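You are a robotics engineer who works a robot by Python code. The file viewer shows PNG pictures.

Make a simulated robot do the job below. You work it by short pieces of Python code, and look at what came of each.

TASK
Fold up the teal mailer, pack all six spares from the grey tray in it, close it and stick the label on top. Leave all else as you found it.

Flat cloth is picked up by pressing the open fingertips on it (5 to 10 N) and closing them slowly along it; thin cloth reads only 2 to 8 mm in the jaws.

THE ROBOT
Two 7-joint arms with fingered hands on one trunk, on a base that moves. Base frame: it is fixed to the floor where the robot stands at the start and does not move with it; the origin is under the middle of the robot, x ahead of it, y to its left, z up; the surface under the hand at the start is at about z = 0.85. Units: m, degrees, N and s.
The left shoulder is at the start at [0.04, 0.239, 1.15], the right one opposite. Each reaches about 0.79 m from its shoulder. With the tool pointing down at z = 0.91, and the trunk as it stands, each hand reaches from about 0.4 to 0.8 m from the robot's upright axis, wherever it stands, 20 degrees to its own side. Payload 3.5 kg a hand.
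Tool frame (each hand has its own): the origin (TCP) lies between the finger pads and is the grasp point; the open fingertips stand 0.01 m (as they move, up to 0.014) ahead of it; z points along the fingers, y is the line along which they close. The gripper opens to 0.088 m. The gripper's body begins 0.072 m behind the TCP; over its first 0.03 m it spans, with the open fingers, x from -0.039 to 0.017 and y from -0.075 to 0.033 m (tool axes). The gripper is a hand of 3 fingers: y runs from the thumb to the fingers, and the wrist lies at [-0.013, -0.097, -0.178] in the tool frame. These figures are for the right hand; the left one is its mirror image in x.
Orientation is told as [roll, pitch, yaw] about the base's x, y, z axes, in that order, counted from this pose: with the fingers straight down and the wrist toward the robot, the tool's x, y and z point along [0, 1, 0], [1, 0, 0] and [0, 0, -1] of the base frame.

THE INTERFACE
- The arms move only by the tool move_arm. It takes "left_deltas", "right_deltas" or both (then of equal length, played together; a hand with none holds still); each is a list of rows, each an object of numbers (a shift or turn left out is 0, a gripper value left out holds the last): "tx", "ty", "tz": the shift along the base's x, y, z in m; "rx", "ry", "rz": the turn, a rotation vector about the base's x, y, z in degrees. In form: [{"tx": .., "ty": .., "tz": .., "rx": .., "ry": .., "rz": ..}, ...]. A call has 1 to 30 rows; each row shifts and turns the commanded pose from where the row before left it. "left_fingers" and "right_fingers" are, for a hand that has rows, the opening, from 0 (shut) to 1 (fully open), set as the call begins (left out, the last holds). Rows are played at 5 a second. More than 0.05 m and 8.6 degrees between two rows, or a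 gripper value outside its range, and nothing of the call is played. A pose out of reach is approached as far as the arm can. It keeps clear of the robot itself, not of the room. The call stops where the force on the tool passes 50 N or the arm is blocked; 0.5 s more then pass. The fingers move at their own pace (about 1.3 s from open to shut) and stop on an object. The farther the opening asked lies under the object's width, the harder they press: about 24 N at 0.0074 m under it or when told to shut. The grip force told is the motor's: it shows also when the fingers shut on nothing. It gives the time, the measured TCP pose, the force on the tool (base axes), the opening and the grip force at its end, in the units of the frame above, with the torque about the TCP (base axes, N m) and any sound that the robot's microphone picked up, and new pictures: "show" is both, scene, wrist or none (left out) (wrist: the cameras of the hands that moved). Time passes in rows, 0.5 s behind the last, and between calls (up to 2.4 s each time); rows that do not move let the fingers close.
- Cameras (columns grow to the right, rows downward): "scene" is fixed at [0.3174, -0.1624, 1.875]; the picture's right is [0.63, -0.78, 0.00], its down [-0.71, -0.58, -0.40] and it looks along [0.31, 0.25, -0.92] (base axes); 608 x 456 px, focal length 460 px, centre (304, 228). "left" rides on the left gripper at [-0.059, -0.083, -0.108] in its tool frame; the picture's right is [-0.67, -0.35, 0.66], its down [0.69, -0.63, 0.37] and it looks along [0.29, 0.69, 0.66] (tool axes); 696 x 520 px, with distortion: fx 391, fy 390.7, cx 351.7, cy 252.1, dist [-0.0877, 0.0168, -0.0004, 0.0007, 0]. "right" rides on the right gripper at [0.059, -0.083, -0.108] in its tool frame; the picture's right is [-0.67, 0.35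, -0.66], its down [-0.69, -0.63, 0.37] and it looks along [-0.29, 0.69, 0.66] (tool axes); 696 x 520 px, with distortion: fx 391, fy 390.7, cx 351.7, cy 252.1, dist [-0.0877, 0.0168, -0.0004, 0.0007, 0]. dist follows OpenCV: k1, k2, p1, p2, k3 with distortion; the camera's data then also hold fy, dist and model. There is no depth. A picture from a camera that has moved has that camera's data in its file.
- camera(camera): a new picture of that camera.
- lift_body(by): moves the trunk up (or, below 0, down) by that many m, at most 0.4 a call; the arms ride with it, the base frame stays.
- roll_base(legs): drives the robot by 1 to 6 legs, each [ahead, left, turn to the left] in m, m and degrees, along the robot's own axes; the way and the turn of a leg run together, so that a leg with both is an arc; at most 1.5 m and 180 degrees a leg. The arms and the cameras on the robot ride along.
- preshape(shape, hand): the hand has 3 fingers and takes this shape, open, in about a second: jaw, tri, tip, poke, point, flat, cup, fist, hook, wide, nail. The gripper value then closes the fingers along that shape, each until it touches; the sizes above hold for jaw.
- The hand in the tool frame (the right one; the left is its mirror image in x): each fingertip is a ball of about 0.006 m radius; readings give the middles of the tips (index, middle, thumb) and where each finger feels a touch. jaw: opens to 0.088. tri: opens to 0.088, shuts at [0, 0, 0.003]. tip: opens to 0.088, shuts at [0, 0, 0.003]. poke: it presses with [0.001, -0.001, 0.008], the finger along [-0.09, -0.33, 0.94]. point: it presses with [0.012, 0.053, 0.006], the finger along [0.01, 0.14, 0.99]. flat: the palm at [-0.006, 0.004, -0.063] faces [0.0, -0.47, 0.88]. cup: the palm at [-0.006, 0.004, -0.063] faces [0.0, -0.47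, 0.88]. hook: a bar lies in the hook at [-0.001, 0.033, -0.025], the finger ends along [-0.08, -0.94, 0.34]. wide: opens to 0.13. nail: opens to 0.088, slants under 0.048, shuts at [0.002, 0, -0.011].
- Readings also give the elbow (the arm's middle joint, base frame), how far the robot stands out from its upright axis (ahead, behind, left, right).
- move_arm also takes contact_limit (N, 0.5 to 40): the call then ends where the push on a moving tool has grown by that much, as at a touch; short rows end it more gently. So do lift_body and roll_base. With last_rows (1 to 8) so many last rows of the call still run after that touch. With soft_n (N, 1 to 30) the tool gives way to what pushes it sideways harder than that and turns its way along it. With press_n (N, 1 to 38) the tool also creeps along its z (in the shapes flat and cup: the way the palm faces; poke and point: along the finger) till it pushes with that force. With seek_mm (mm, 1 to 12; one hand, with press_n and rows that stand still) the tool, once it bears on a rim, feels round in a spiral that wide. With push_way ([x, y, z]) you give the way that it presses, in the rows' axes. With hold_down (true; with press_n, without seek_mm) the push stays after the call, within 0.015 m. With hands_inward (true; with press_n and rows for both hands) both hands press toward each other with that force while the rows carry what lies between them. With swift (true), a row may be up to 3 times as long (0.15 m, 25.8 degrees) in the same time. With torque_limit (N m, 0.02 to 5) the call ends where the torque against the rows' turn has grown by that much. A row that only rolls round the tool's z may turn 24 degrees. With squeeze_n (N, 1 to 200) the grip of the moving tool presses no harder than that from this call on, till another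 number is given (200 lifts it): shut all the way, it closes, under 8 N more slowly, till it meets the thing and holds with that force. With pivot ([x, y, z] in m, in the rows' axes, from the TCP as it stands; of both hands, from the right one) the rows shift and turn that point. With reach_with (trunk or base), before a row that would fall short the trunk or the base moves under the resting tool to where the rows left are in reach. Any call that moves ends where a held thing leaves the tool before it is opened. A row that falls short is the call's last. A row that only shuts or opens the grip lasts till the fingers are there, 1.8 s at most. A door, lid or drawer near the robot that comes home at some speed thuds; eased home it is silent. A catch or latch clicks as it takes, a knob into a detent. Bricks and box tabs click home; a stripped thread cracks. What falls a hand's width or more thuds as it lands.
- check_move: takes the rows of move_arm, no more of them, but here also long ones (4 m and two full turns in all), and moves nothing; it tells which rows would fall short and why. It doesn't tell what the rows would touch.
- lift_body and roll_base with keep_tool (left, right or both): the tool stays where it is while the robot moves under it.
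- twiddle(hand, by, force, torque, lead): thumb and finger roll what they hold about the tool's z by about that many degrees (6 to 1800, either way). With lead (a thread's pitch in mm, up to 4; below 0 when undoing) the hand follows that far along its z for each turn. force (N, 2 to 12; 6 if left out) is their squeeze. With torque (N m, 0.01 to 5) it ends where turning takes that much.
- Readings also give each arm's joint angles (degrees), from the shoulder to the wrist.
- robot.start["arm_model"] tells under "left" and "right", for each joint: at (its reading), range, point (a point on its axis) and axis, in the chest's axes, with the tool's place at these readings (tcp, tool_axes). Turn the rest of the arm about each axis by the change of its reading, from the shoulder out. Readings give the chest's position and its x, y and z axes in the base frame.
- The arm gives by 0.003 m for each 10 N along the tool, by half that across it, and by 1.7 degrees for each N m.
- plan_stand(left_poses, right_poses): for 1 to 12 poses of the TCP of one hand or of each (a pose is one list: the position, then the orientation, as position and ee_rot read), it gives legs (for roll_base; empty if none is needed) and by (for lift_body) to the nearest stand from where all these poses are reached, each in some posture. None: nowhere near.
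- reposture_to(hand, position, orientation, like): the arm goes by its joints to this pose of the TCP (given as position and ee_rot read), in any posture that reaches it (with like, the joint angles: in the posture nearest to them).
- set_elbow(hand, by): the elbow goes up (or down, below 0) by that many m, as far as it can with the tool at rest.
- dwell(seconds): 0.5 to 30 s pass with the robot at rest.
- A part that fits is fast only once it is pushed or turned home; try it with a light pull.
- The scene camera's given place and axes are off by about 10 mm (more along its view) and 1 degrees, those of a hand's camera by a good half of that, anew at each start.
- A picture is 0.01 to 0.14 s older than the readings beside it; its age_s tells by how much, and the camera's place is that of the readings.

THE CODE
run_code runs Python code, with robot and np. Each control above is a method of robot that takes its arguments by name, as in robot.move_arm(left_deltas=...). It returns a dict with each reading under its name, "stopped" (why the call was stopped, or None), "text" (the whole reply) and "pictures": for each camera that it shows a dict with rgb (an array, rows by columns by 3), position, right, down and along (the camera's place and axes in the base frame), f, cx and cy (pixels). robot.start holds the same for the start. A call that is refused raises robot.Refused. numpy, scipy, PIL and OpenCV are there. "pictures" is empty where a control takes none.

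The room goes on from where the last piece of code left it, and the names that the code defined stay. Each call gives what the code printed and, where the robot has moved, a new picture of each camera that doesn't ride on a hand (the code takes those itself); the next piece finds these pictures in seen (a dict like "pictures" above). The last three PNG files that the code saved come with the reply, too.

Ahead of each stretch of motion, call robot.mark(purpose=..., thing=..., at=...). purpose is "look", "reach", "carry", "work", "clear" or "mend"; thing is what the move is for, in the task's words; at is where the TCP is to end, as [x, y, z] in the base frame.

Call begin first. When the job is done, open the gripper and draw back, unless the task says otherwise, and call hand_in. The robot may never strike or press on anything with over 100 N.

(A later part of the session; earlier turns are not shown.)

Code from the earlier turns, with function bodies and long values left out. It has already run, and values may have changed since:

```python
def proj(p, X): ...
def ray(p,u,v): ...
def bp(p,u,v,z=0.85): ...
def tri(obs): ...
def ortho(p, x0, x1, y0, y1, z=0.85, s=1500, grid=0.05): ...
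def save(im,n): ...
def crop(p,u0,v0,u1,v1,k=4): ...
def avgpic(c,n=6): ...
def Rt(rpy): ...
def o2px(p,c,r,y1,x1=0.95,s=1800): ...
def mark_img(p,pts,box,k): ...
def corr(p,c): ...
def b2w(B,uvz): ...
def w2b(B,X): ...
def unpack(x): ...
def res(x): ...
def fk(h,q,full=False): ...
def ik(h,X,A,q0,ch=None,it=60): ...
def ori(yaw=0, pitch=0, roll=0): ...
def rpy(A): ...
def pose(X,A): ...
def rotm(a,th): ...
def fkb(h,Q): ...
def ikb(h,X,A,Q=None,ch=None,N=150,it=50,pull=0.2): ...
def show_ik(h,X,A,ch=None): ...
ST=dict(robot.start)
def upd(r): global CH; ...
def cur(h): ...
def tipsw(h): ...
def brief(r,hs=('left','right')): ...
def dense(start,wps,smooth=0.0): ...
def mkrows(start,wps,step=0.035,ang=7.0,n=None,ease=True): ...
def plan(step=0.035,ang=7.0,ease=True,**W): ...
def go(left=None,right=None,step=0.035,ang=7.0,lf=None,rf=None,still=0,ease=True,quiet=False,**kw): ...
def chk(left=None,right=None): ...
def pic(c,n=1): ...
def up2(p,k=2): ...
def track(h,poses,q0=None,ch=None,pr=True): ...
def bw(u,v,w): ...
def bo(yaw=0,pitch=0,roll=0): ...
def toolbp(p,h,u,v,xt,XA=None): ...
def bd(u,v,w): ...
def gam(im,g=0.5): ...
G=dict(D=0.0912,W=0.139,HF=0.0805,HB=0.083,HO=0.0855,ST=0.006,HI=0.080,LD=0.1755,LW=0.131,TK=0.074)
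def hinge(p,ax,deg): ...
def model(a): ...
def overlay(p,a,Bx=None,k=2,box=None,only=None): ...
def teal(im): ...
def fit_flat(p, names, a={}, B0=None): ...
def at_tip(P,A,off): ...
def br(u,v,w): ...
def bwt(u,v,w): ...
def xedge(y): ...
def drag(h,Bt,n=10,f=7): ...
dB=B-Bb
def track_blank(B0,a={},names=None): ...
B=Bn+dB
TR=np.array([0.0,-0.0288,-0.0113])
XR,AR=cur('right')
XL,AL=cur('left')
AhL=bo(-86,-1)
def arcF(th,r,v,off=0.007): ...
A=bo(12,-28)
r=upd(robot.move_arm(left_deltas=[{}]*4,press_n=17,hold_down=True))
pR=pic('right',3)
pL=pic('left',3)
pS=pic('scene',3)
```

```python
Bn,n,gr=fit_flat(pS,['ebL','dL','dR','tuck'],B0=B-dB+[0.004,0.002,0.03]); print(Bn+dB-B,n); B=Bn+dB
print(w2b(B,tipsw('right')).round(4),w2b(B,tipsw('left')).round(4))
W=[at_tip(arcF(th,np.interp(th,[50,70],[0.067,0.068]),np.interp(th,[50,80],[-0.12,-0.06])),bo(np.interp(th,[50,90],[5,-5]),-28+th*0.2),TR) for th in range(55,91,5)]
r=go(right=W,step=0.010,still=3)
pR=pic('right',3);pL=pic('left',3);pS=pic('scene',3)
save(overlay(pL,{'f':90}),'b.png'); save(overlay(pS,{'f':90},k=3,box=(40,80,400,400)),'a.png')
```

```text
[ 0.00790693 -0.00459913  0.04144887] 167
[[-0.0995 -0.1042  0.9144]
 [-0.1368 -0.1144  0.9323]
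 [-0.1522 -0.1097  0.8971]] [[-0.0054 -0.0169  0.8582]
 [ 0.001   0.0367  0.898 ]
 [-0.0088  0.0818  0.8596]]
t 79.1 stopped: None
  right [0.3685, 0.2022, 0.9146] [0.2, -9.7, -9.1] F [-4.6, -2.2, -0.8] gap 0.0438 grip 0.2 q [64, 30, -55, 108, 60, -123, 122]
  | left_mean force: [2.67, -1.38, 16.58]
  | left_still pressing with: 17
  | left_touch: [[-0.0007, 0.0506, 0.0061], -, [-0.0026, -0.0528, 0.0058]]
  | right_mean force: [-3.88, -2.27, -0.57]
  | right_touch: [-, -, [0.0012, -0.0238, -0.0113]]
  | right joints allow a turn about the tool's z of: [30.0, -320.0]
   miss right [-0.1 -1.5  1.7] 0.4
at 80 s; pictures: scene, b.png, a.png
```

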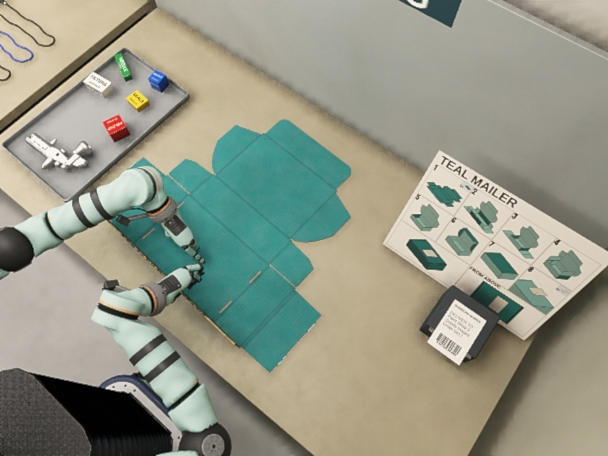

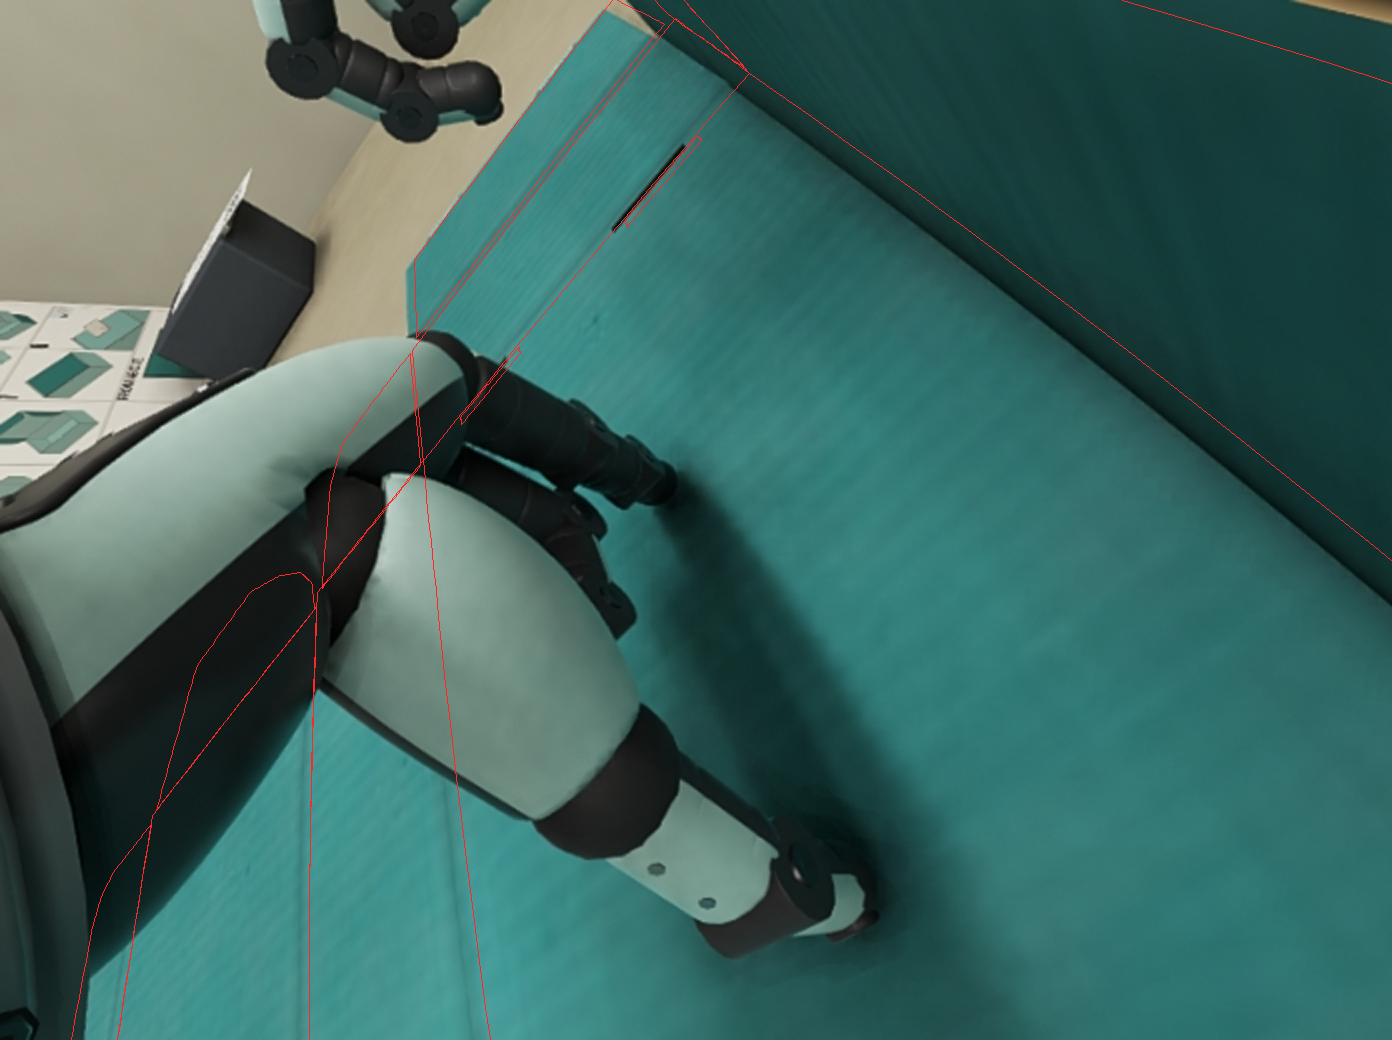

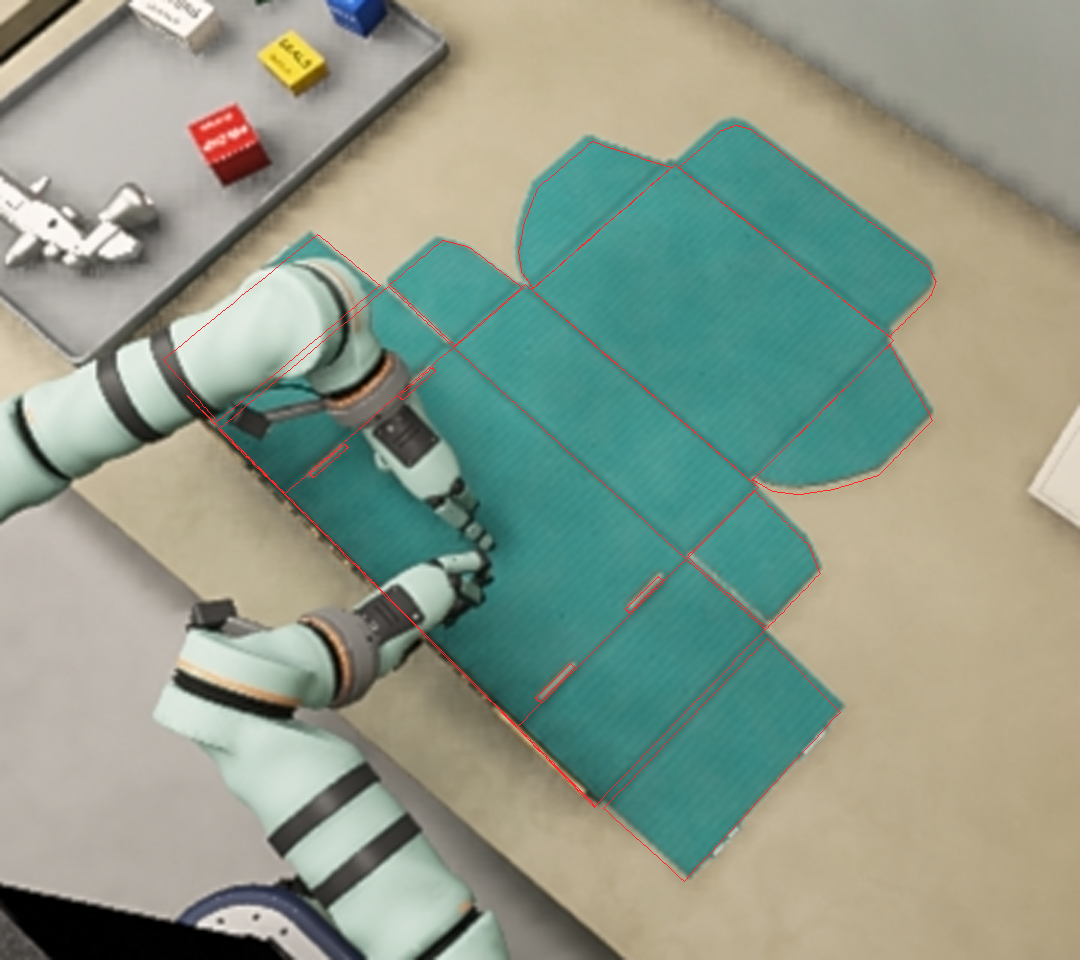

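```python
Bn,n,gr=fit_flat(pS,['ebL','dL','dR','tuck','iR','ebR'],B0=B-dB); print(Bn+dB-B,n); B=Bn+dB
W=[at_tip(arcF(th,0.068,-0.06),bo(-5,-28+th*0.2),TR) for th in range(90,121,5)]
r=go(right=W,step=0.010,still=3)
pL1=pic('left',2);pS1=pic('scene',2)
W=[at_tip(arcF(th,0.068,-0.06),bo(-5,-28+th*0.2),TR) for th in range(110,79,-10)]
r=go(right=W,step=0.016,still=3)
pR=pic('right',3);pL=pic('left',3);pS=pic('scene',3)
save(overlay(pL1,{'f':120}),'c.png');save(overlay(pL,{'f':90}),'b.png'); save(overlay(pS,{'f':90},k=3,box=(40,80,400,400)),'a.png')
```

```text
[1.60445422e-03 9.04617386e-05 1.42601426e-02] 253
t 84.0 stopped: None
  right [0.4024, 0.2039, 0.9043] [-0.1, -3.8, -8.0] F [-3.3, -0.1, 2.4] gap 0.0436 grip 0.1 q [67, 29, -54, 96, 62, -113, 111]
  | left_mean force: [2.82, -2.02, 17.69]
  | left_still pressing with: 17
  | left_touch: [[-0.0002, 0.0511, 0.0065], -, [-0.003, -0.0523, 0.0053]]
  | right_mean force: [-3.73, -0.09, 1.41]
  | right_touch: [-, -, [-0.0017, -0.025, -0.0039]]
  | right joints allow a turn about the tool's z of: [40.0, -150.0]
   miss right [-2.7  3.   0.2] 0.3
t 86.8 stopped: None
  right [0.364, 0.2012, 0.9109] [0.3, -11.9, -8.4] F [-1.9, -0.2, 2.1] gap 0.044 grip 0.0 q [63, 30, -57, 110, 57, -123, 122]
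  | left_mean force: [2.17, -1.92, 18.35]
  | left_still pressing with: 17
  | left_touch: [[-0.0003, 0.0503, 0.0069], -, [-0.0035, -0.053, 0.0068]]
  | right_mean force: [-1.27, 0.05, 0.55]
  | right_touch: [-, -, [0.0014, -0.0241, -0.011]]
  | right joints allow a turn about the tool's z of: [30.0, -320.0]
   miss right [ 4.5 -2.2 -0.8] 0.3
at 89 s; pictures: scene, c.png, b.png, a.png
```

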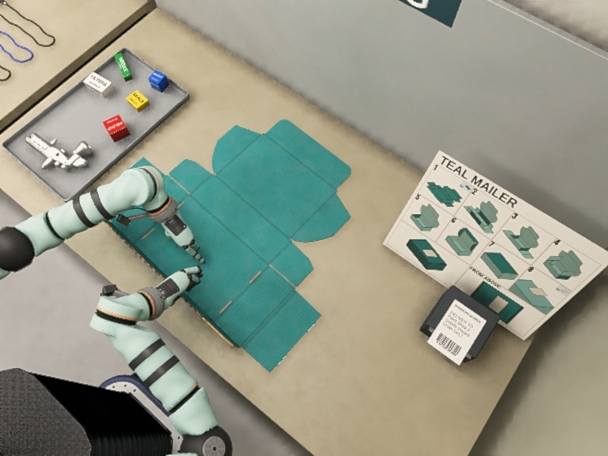

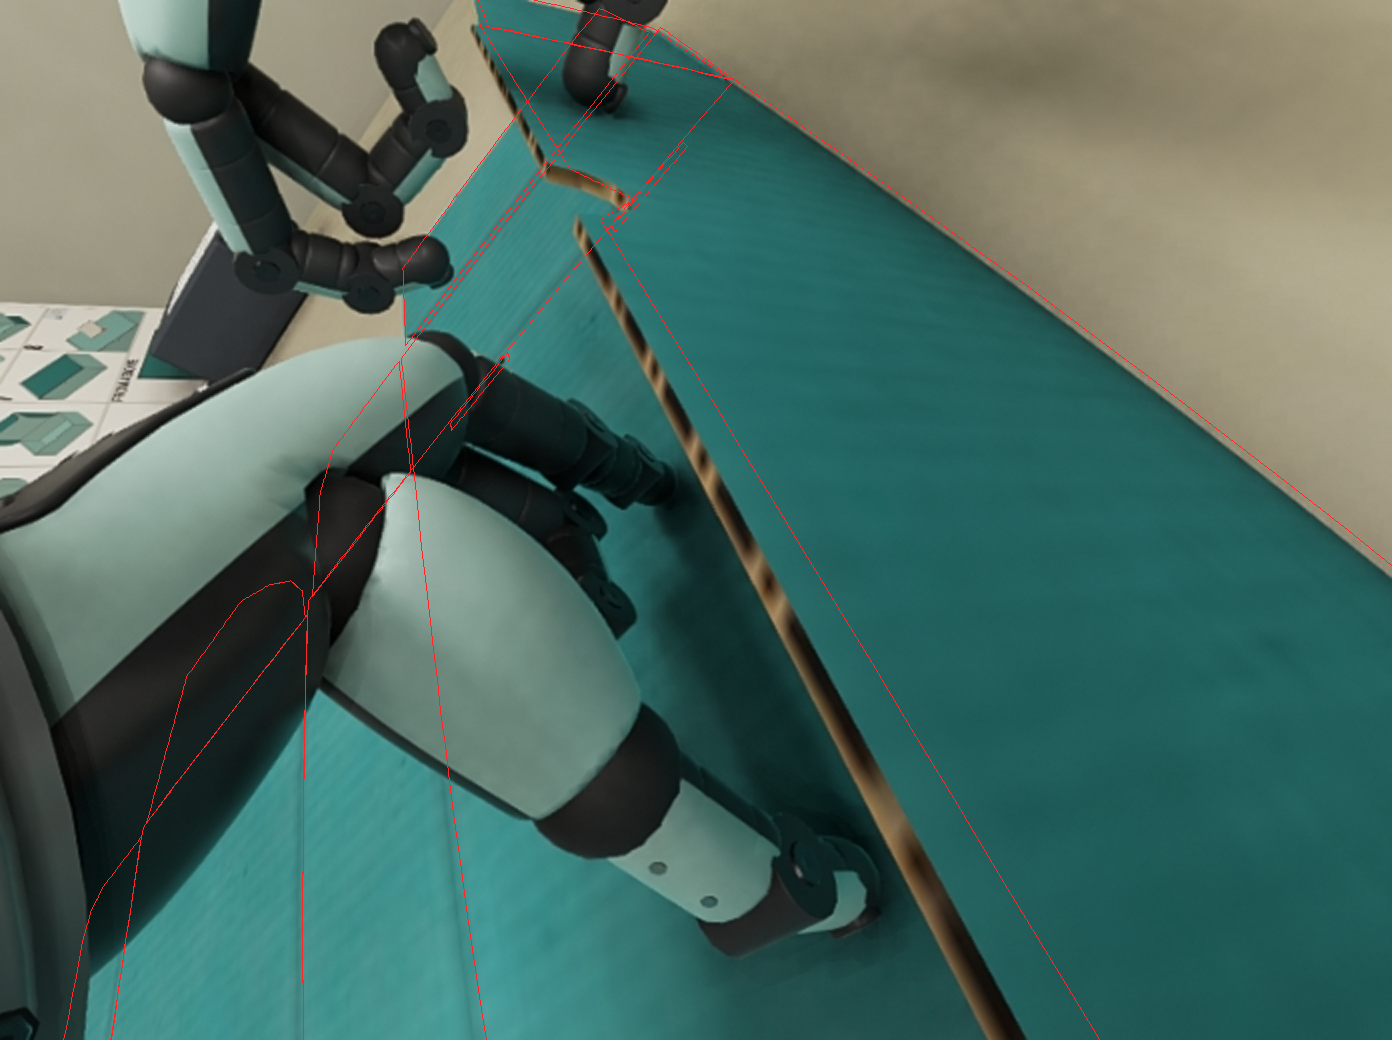

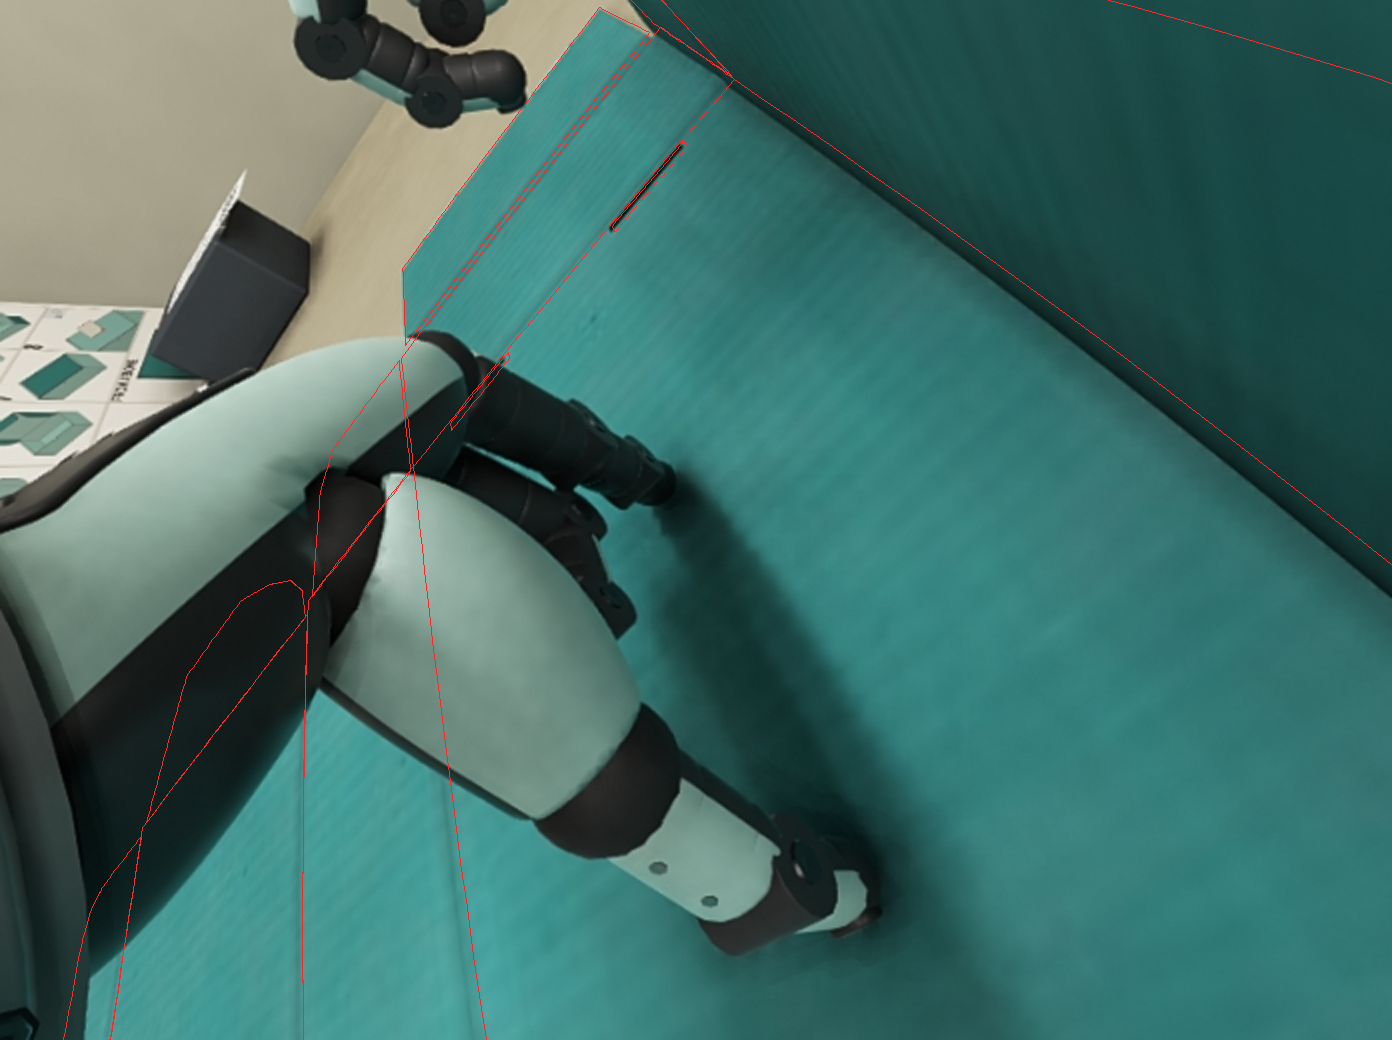

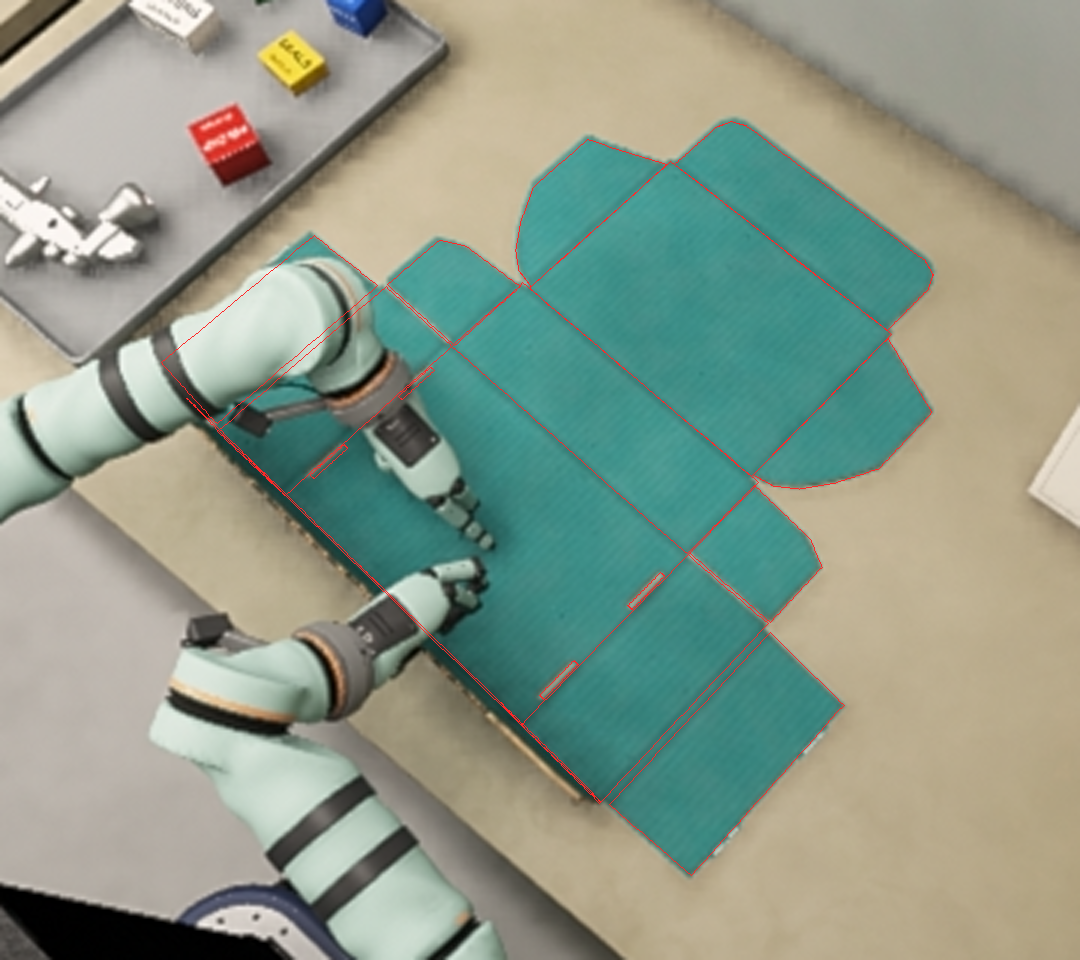

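```python
robot.mark(purpose='work',thing='teal mailer (hold its floor)',at=[float(v) for v in bw(0.04,0.02,0.008)])
XL,AL=cur('left')
r=go(left=[(XL+[0.004,0,0.014],AL),(bw(0.036,0.02,0.022),bo(-88,-1)),(bw(0.04,0.02,0.015),bo(-88,-1))],step=0.02,quiet=True)
r=upd(robot.move_arm(left_deltas=[{'tz':-0.002}]+[{}]*4,press_n=15,hold_down=True)); brief(r)
pS=pic('scene',3)
Bn,n,gr=fit_flat(pS,['ebL','dL','dR','tuck','iR','ebR'],B0=B-dB); Bn,n,gr=fit_flat(pS,['ebL','dL','dR','tuck','iR','ebR'],B0=Bn); print(Bn+dB-B,n); B=Bn+dB
print(w2b(B,tipsw('right')).round(4),w2b(B,tipsw('left')).round(4))
save(overlay(pS,{'f':75},k=3,box=(40,80,400,400)),'a.png')
```

```text
t 90.8 stopped: None
  left [0.4681, 0.2833, 0.8594] [0.0, -1.7, -91.4] F [0.1, -0.8, 5.3] gap 0.0754 grip 0.1 q [84, 9, -22, 11, 103, -92, -58]
  right [0.3655, 0.202, 0.9103] [0.0, -12.1, -8.4] F [-0.8, -0.3, -0.6] gap 0.0443 grip 0.1 q [63, 30, -57, 110, 56, -123, 122]
  | left_still pressing with: 15
  | left_touch: [-, -, [0.0006, -0.0533, 0.0057]]
  | left hand out of reach, approached as far as the arm can: row 1 (row 1: the arm is stretched; short by 0.0 m and 0.0 degrees)
  | right_touch: [-, -, [0.0014, -0.0241, -0.0116]]
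  | left joints allow a turn about the tool's z of: [0.0, 0.0]
[0.01577791 0.00058623 0.01513528] 252
[[-0.0658 -0.0656  0.9267]
 [-0.102  -0.0691  0.9487]
 [-0.1206 -0.0598  0.9151]] [[ 0.0098 -0.0272  0.8606]
 [ 0.0166  0.0259  0.8982]
 [ 0.0092  0.0729  0.8573]]
at 91 s; pictures: scene, a.png
```

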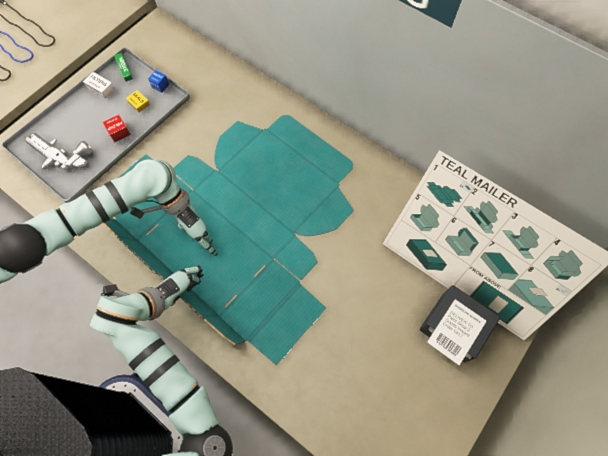

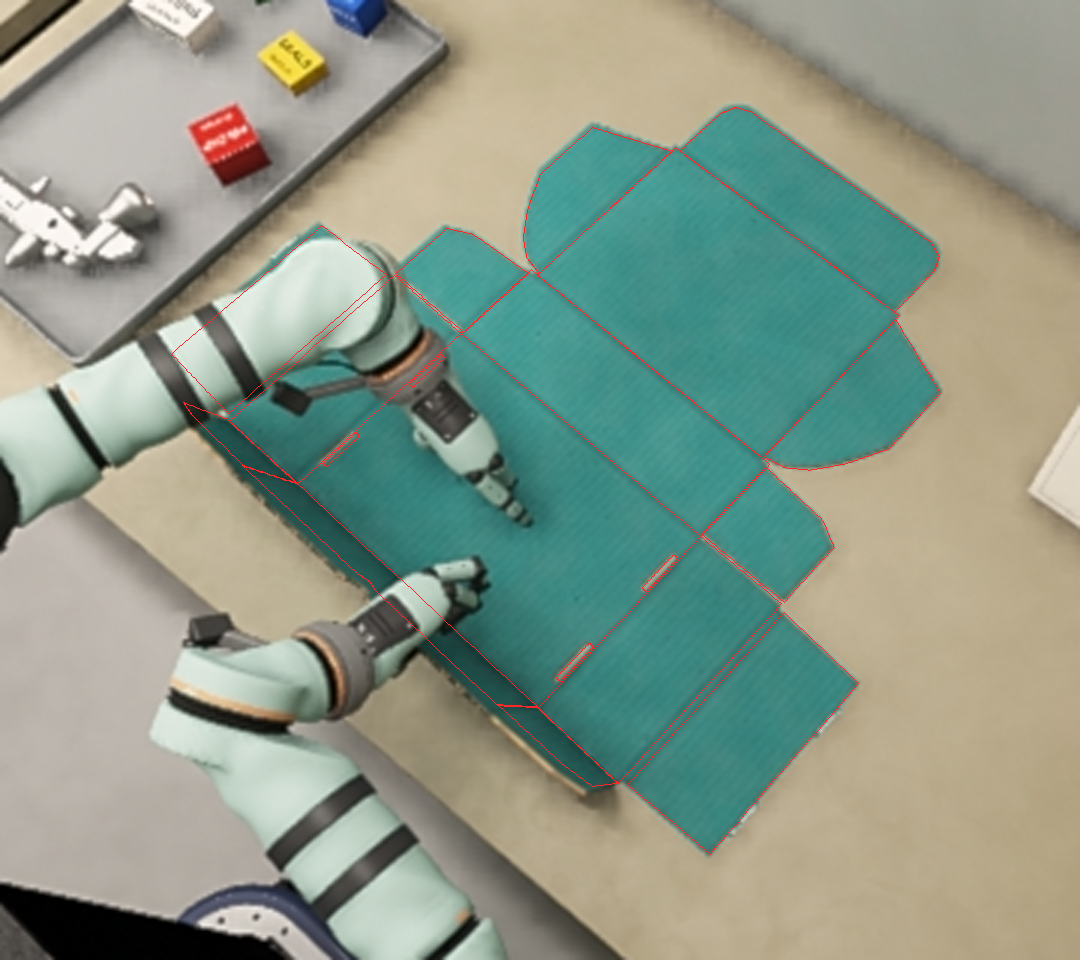

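```python
robot.mark(purpose='mend',thing='teal mailer (hold its floor)',at=[float(v) for v in bw(0.047,0.01,0.008)])
XL,AL=cur('left')
W=[(XL+[0.0,0,0.012],bo(-82,-1)),(bw(0.047,0.01,0.022),bo(-52,-1)),(bw(0.047,0.01,0.016),bo(-50,-1))]
track('left',W)
r=go(left=W,step=0.02,ang=8,quiet=True)
r=upd(robot.move_arm(left_deltas=[{'tz':-0.003}]+[{}]*5,press_n=15,hold_down=True)); brief(r)
pS=pic('scene',3)
Bn,n,gr=fit_flat(pS,['ebL','dL','dR','tuck','iR','ebR'],B0=B-dB); Bn,n,gr=fit_flat(pS,['ebL','dL','dR','tuck','iR','ebR'],B0=Bn); print(Bn+dB-B,n); B=Bn+dB
print(w2b(B,tipsw('right')).round(4),w2b(B,tipsw('left')).round(4))
save(overlay(pS,{'f':68},k=3,box=(40,80,400,400)),'a.png')
```

```text
[0.468 0.283 0.871] [ 170   47   24    2  142 -163 -172] err 1.056 mar 0 elb [-0.04  0.55  1.47]
   [0.506 0.27  0.872] [ 170   28   61    2  164 -121 -171] err 1.221 mar 0 elb [-0.02  0.47  1.47]
   [0.506 0.27  0.866] [  35  147   88    2   85 -101 -144] err 1.261 mar 0 elb [-0.19  0.64  1.39]
t 94.9 stopped: None
  left [0.5034, 0.2699, 0.858] [0.0, -0.2, -52.6] F [1.3, 0.6, 15.4] gap 0.073 grip 0.0 q [72, 12, -29, 41, 77, -72, -10]
  right [0.3638, 0.2021, 0.9083] [0.0, -12.1, -8.4] F [0.1, 0.1, 0.4] gap 0.0438 grip 0.0 q [63, 30, -57, 109, 56, -122, 122]
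  | left_mean force: [1.52, -1.01, 15.03]
  | left_still pressing with: 15
  | left_touch: [[-0.0021, 0.0519, 0.0066], -, [-0.001, -0.0563, 0.0044]]
  | right_mean force: [-0.44, -0.06, -0.26]
  | right_touch: [-, -, [0.0014, -0.022, -0.0123]]
  | left joints allow a turn about the tool's z of: [10.0, -90.0]
[2.60453831e-03 1.49068466e-05 3.29962994e-03] 253
[[-0.0703 -0.0654  0.9247]
 [-0.1066 -0.0688  0.9467]
 [-0.1251 -0.0603  0.9131]] [[ 0.073  -0.0285  0.8573]
 [ 0.0463  0.0167  0.8969]
 [ 0.0089  0.0482  0.8578]]
at 95 s; pictures: scene, a.png
```

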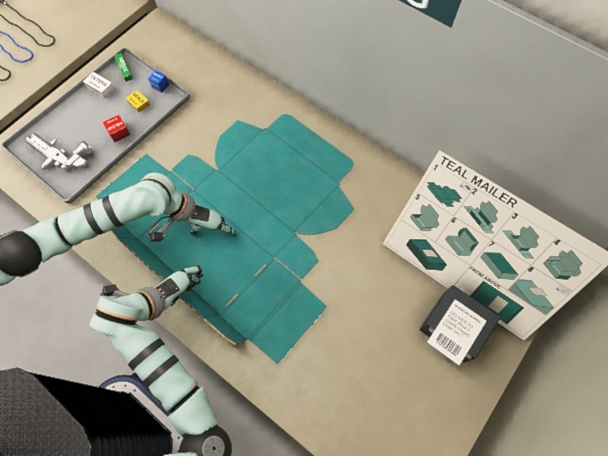

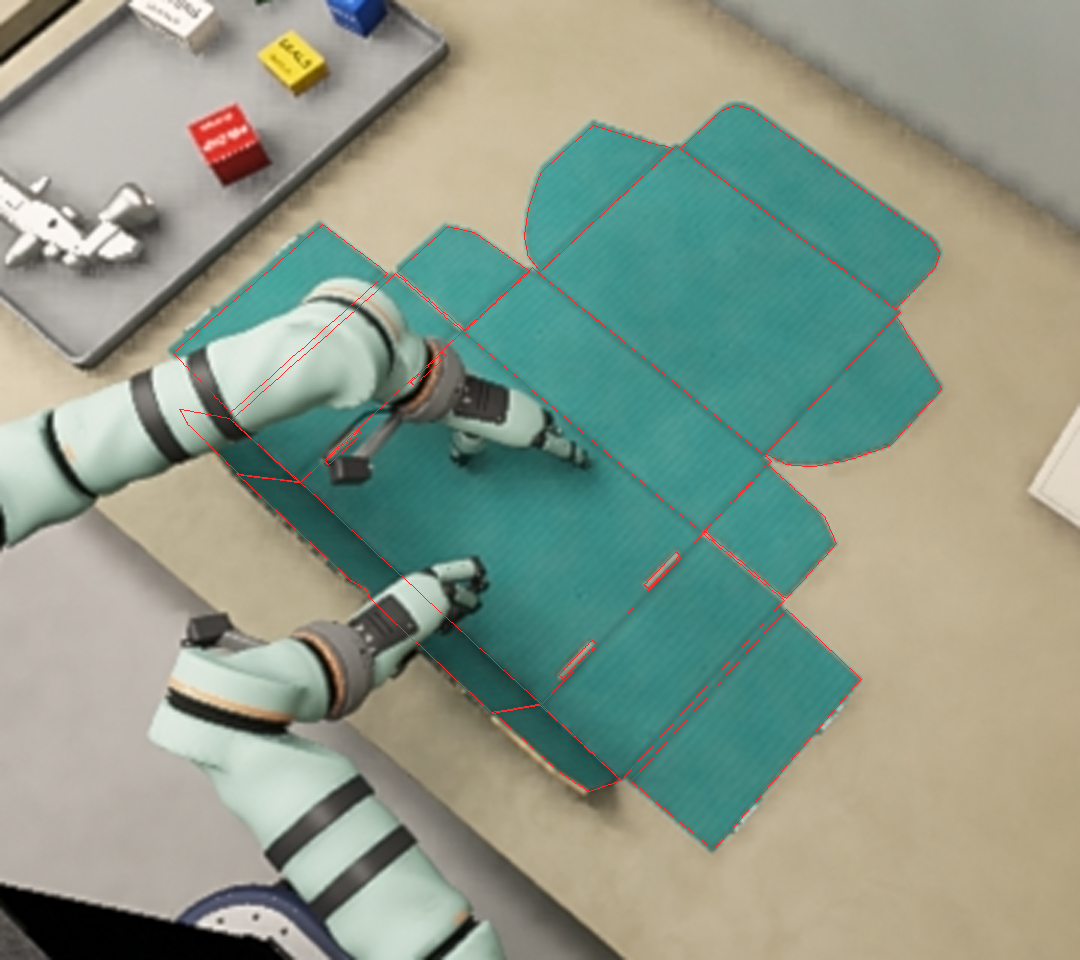

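```python
def poseF(th): return at_tip(arcF(th,0.068,np.interp(th,[68,100],[-0.06,-0.072])),bo(np.interp(th,[68,120],[-5,15]),np.interp(th,[68,120,160],[-12,-5,-5])),TR)
robot.mark(purpose='work',thing='teal mailer front wall',at=[float(v) for v in poseF(160)[0]])
r=go(right=[poseF(th) for th in range(72,161,4)],step=0.012,still=4)
pL1=pic('left',2);pS1=pic('scene',2)
save(overlay(pL1,{'f':160}),'c.png');save(overlay(pS1,{'f':160},k=3,box=(40,80,400,400)),'a.png')
```

```text
t 98.6 stopped: None
  right [0.4509, 0.1986, 0.8882] [0.1, -4.4, 12.5] F [-20.9, -2.5, 28.9] gap 0.045 grip 0.1 q [69, 32, -56, 84, 58, -79, 74]
  | left_mean force: [5.01, 1.79, 14.11]
  | left_still pressing with: 15
  | left_touch: [[-0.0032, 0.0448, 0.0089], -, [-0.0002, -0.0507, 0.0067]]
  | right_mean force: [-20.36, -2.88, 28.71]
  | right_touch: [-, -, [-0.0029, -0.0266, -0.0038]]
  | right joints allow a turn about the tool's z of: [50.0, -90.0]
   miss right [-6.4  0.8 16.1] 0.7
at 99 s; pictures: scene, c.png, a.png
```

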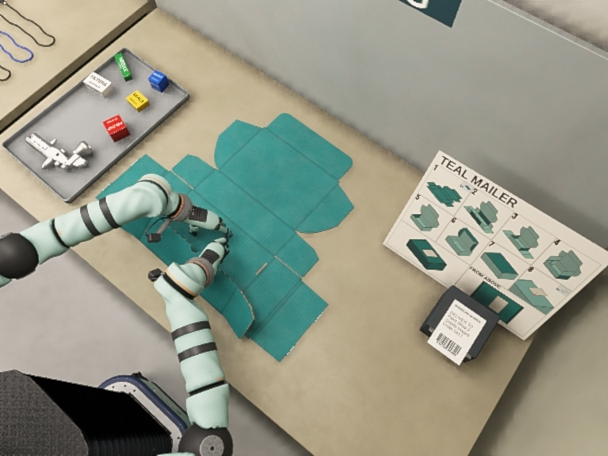

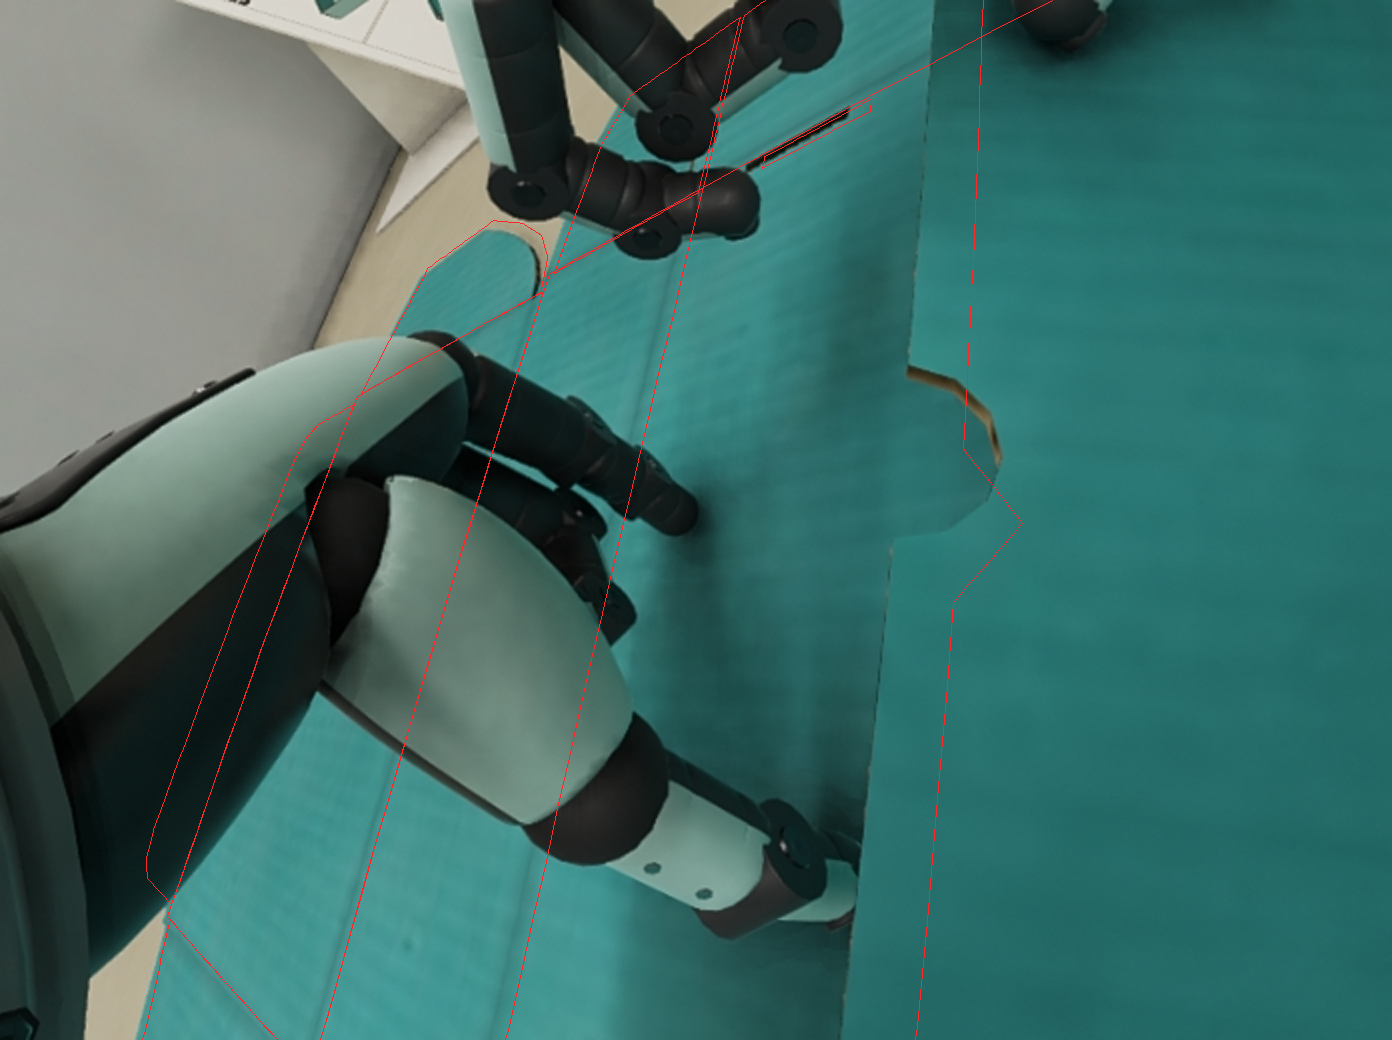

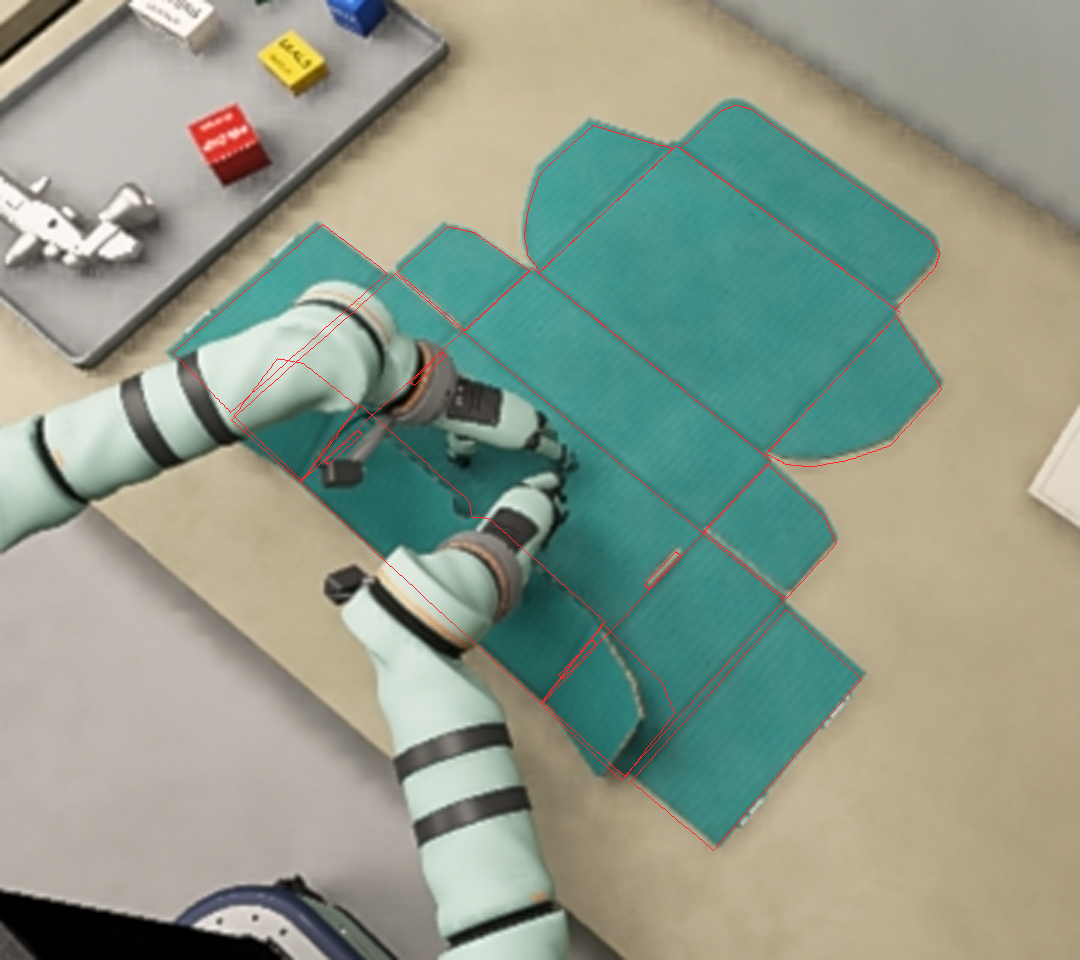

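```python
def go_from(h,start,W,**k):
    # rows counted from a known commanded pose
    rows,_=mkrows(start,W,k.pop('step',0.03),k.pop('ang',7)); rows+= [{}]*k.pop('still',0)
    r=upd(robot.move_arm(**{h+'_deltas':rows},**k)); brief(r,[h]); print('   miss',((cur(h)[0]-W[-1][0])*1000).round(1)); return r
pR1=pic('right',2)
r=go_from('right',poseF(160),[poseF(th) for th in range(150,69,-10)],step=0.02,still=3)
pL=pic('left',3);pS=pic('scene',3);pR=pic('right',3)
Bn,n,gr=fit_flat(pS,['ebL','dL','dR','tuck','iR','ebR'],B0=B-dB); Bn,n,gr=fit_flat(pS,['ebL','dL','dR','tuck','iR','ebR'],B0=Bn); print(Bn+dB-B,n); B=Bn+dB
print(w2b(B,tipsw('right')).round(4))
save(overlay(pS,{'f':80},k=3,box=(40,80,400,400)),'a.png'); save(overlay(pR,{'f':80}),'b.png'); save(overlay(pR1,{'f':150}),'c.png')
```

```text
t 103.9 stopped: None
  right [0.3673, 0.2037, 0.9097] [0.3, -11.9, -6.4] F [0.0, 0.3, 1.3] gap 0.0436 grip 0.1 q [64, 32, -58, 109, 56, -118, 120]
  | left_mean force: [-3.47, 1.34, 14.68]
  | left_still pressing with: 15
  | left_touch: [[-0.0024, 0.0443, 0.0087], -, [0.0007, -0.0532, 0.0058]]
  | right_mean force: [0.07, 0.19, 0.2]
  | right joints allow a turn about the tool's z of: [60.0, -320.0]
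   miss [-0.5  1.2  2.4]
[ 0.00750316 -0.00030499  0.03644774] 251
[[-0.0765 -0.0601  0.926 ]
 [-0.1127 -0.0646  0.9485]
 [-0.1302 -0.0539  0.9139]]
at 105 s; pictures: scene, a.png, b.png, c.png
```

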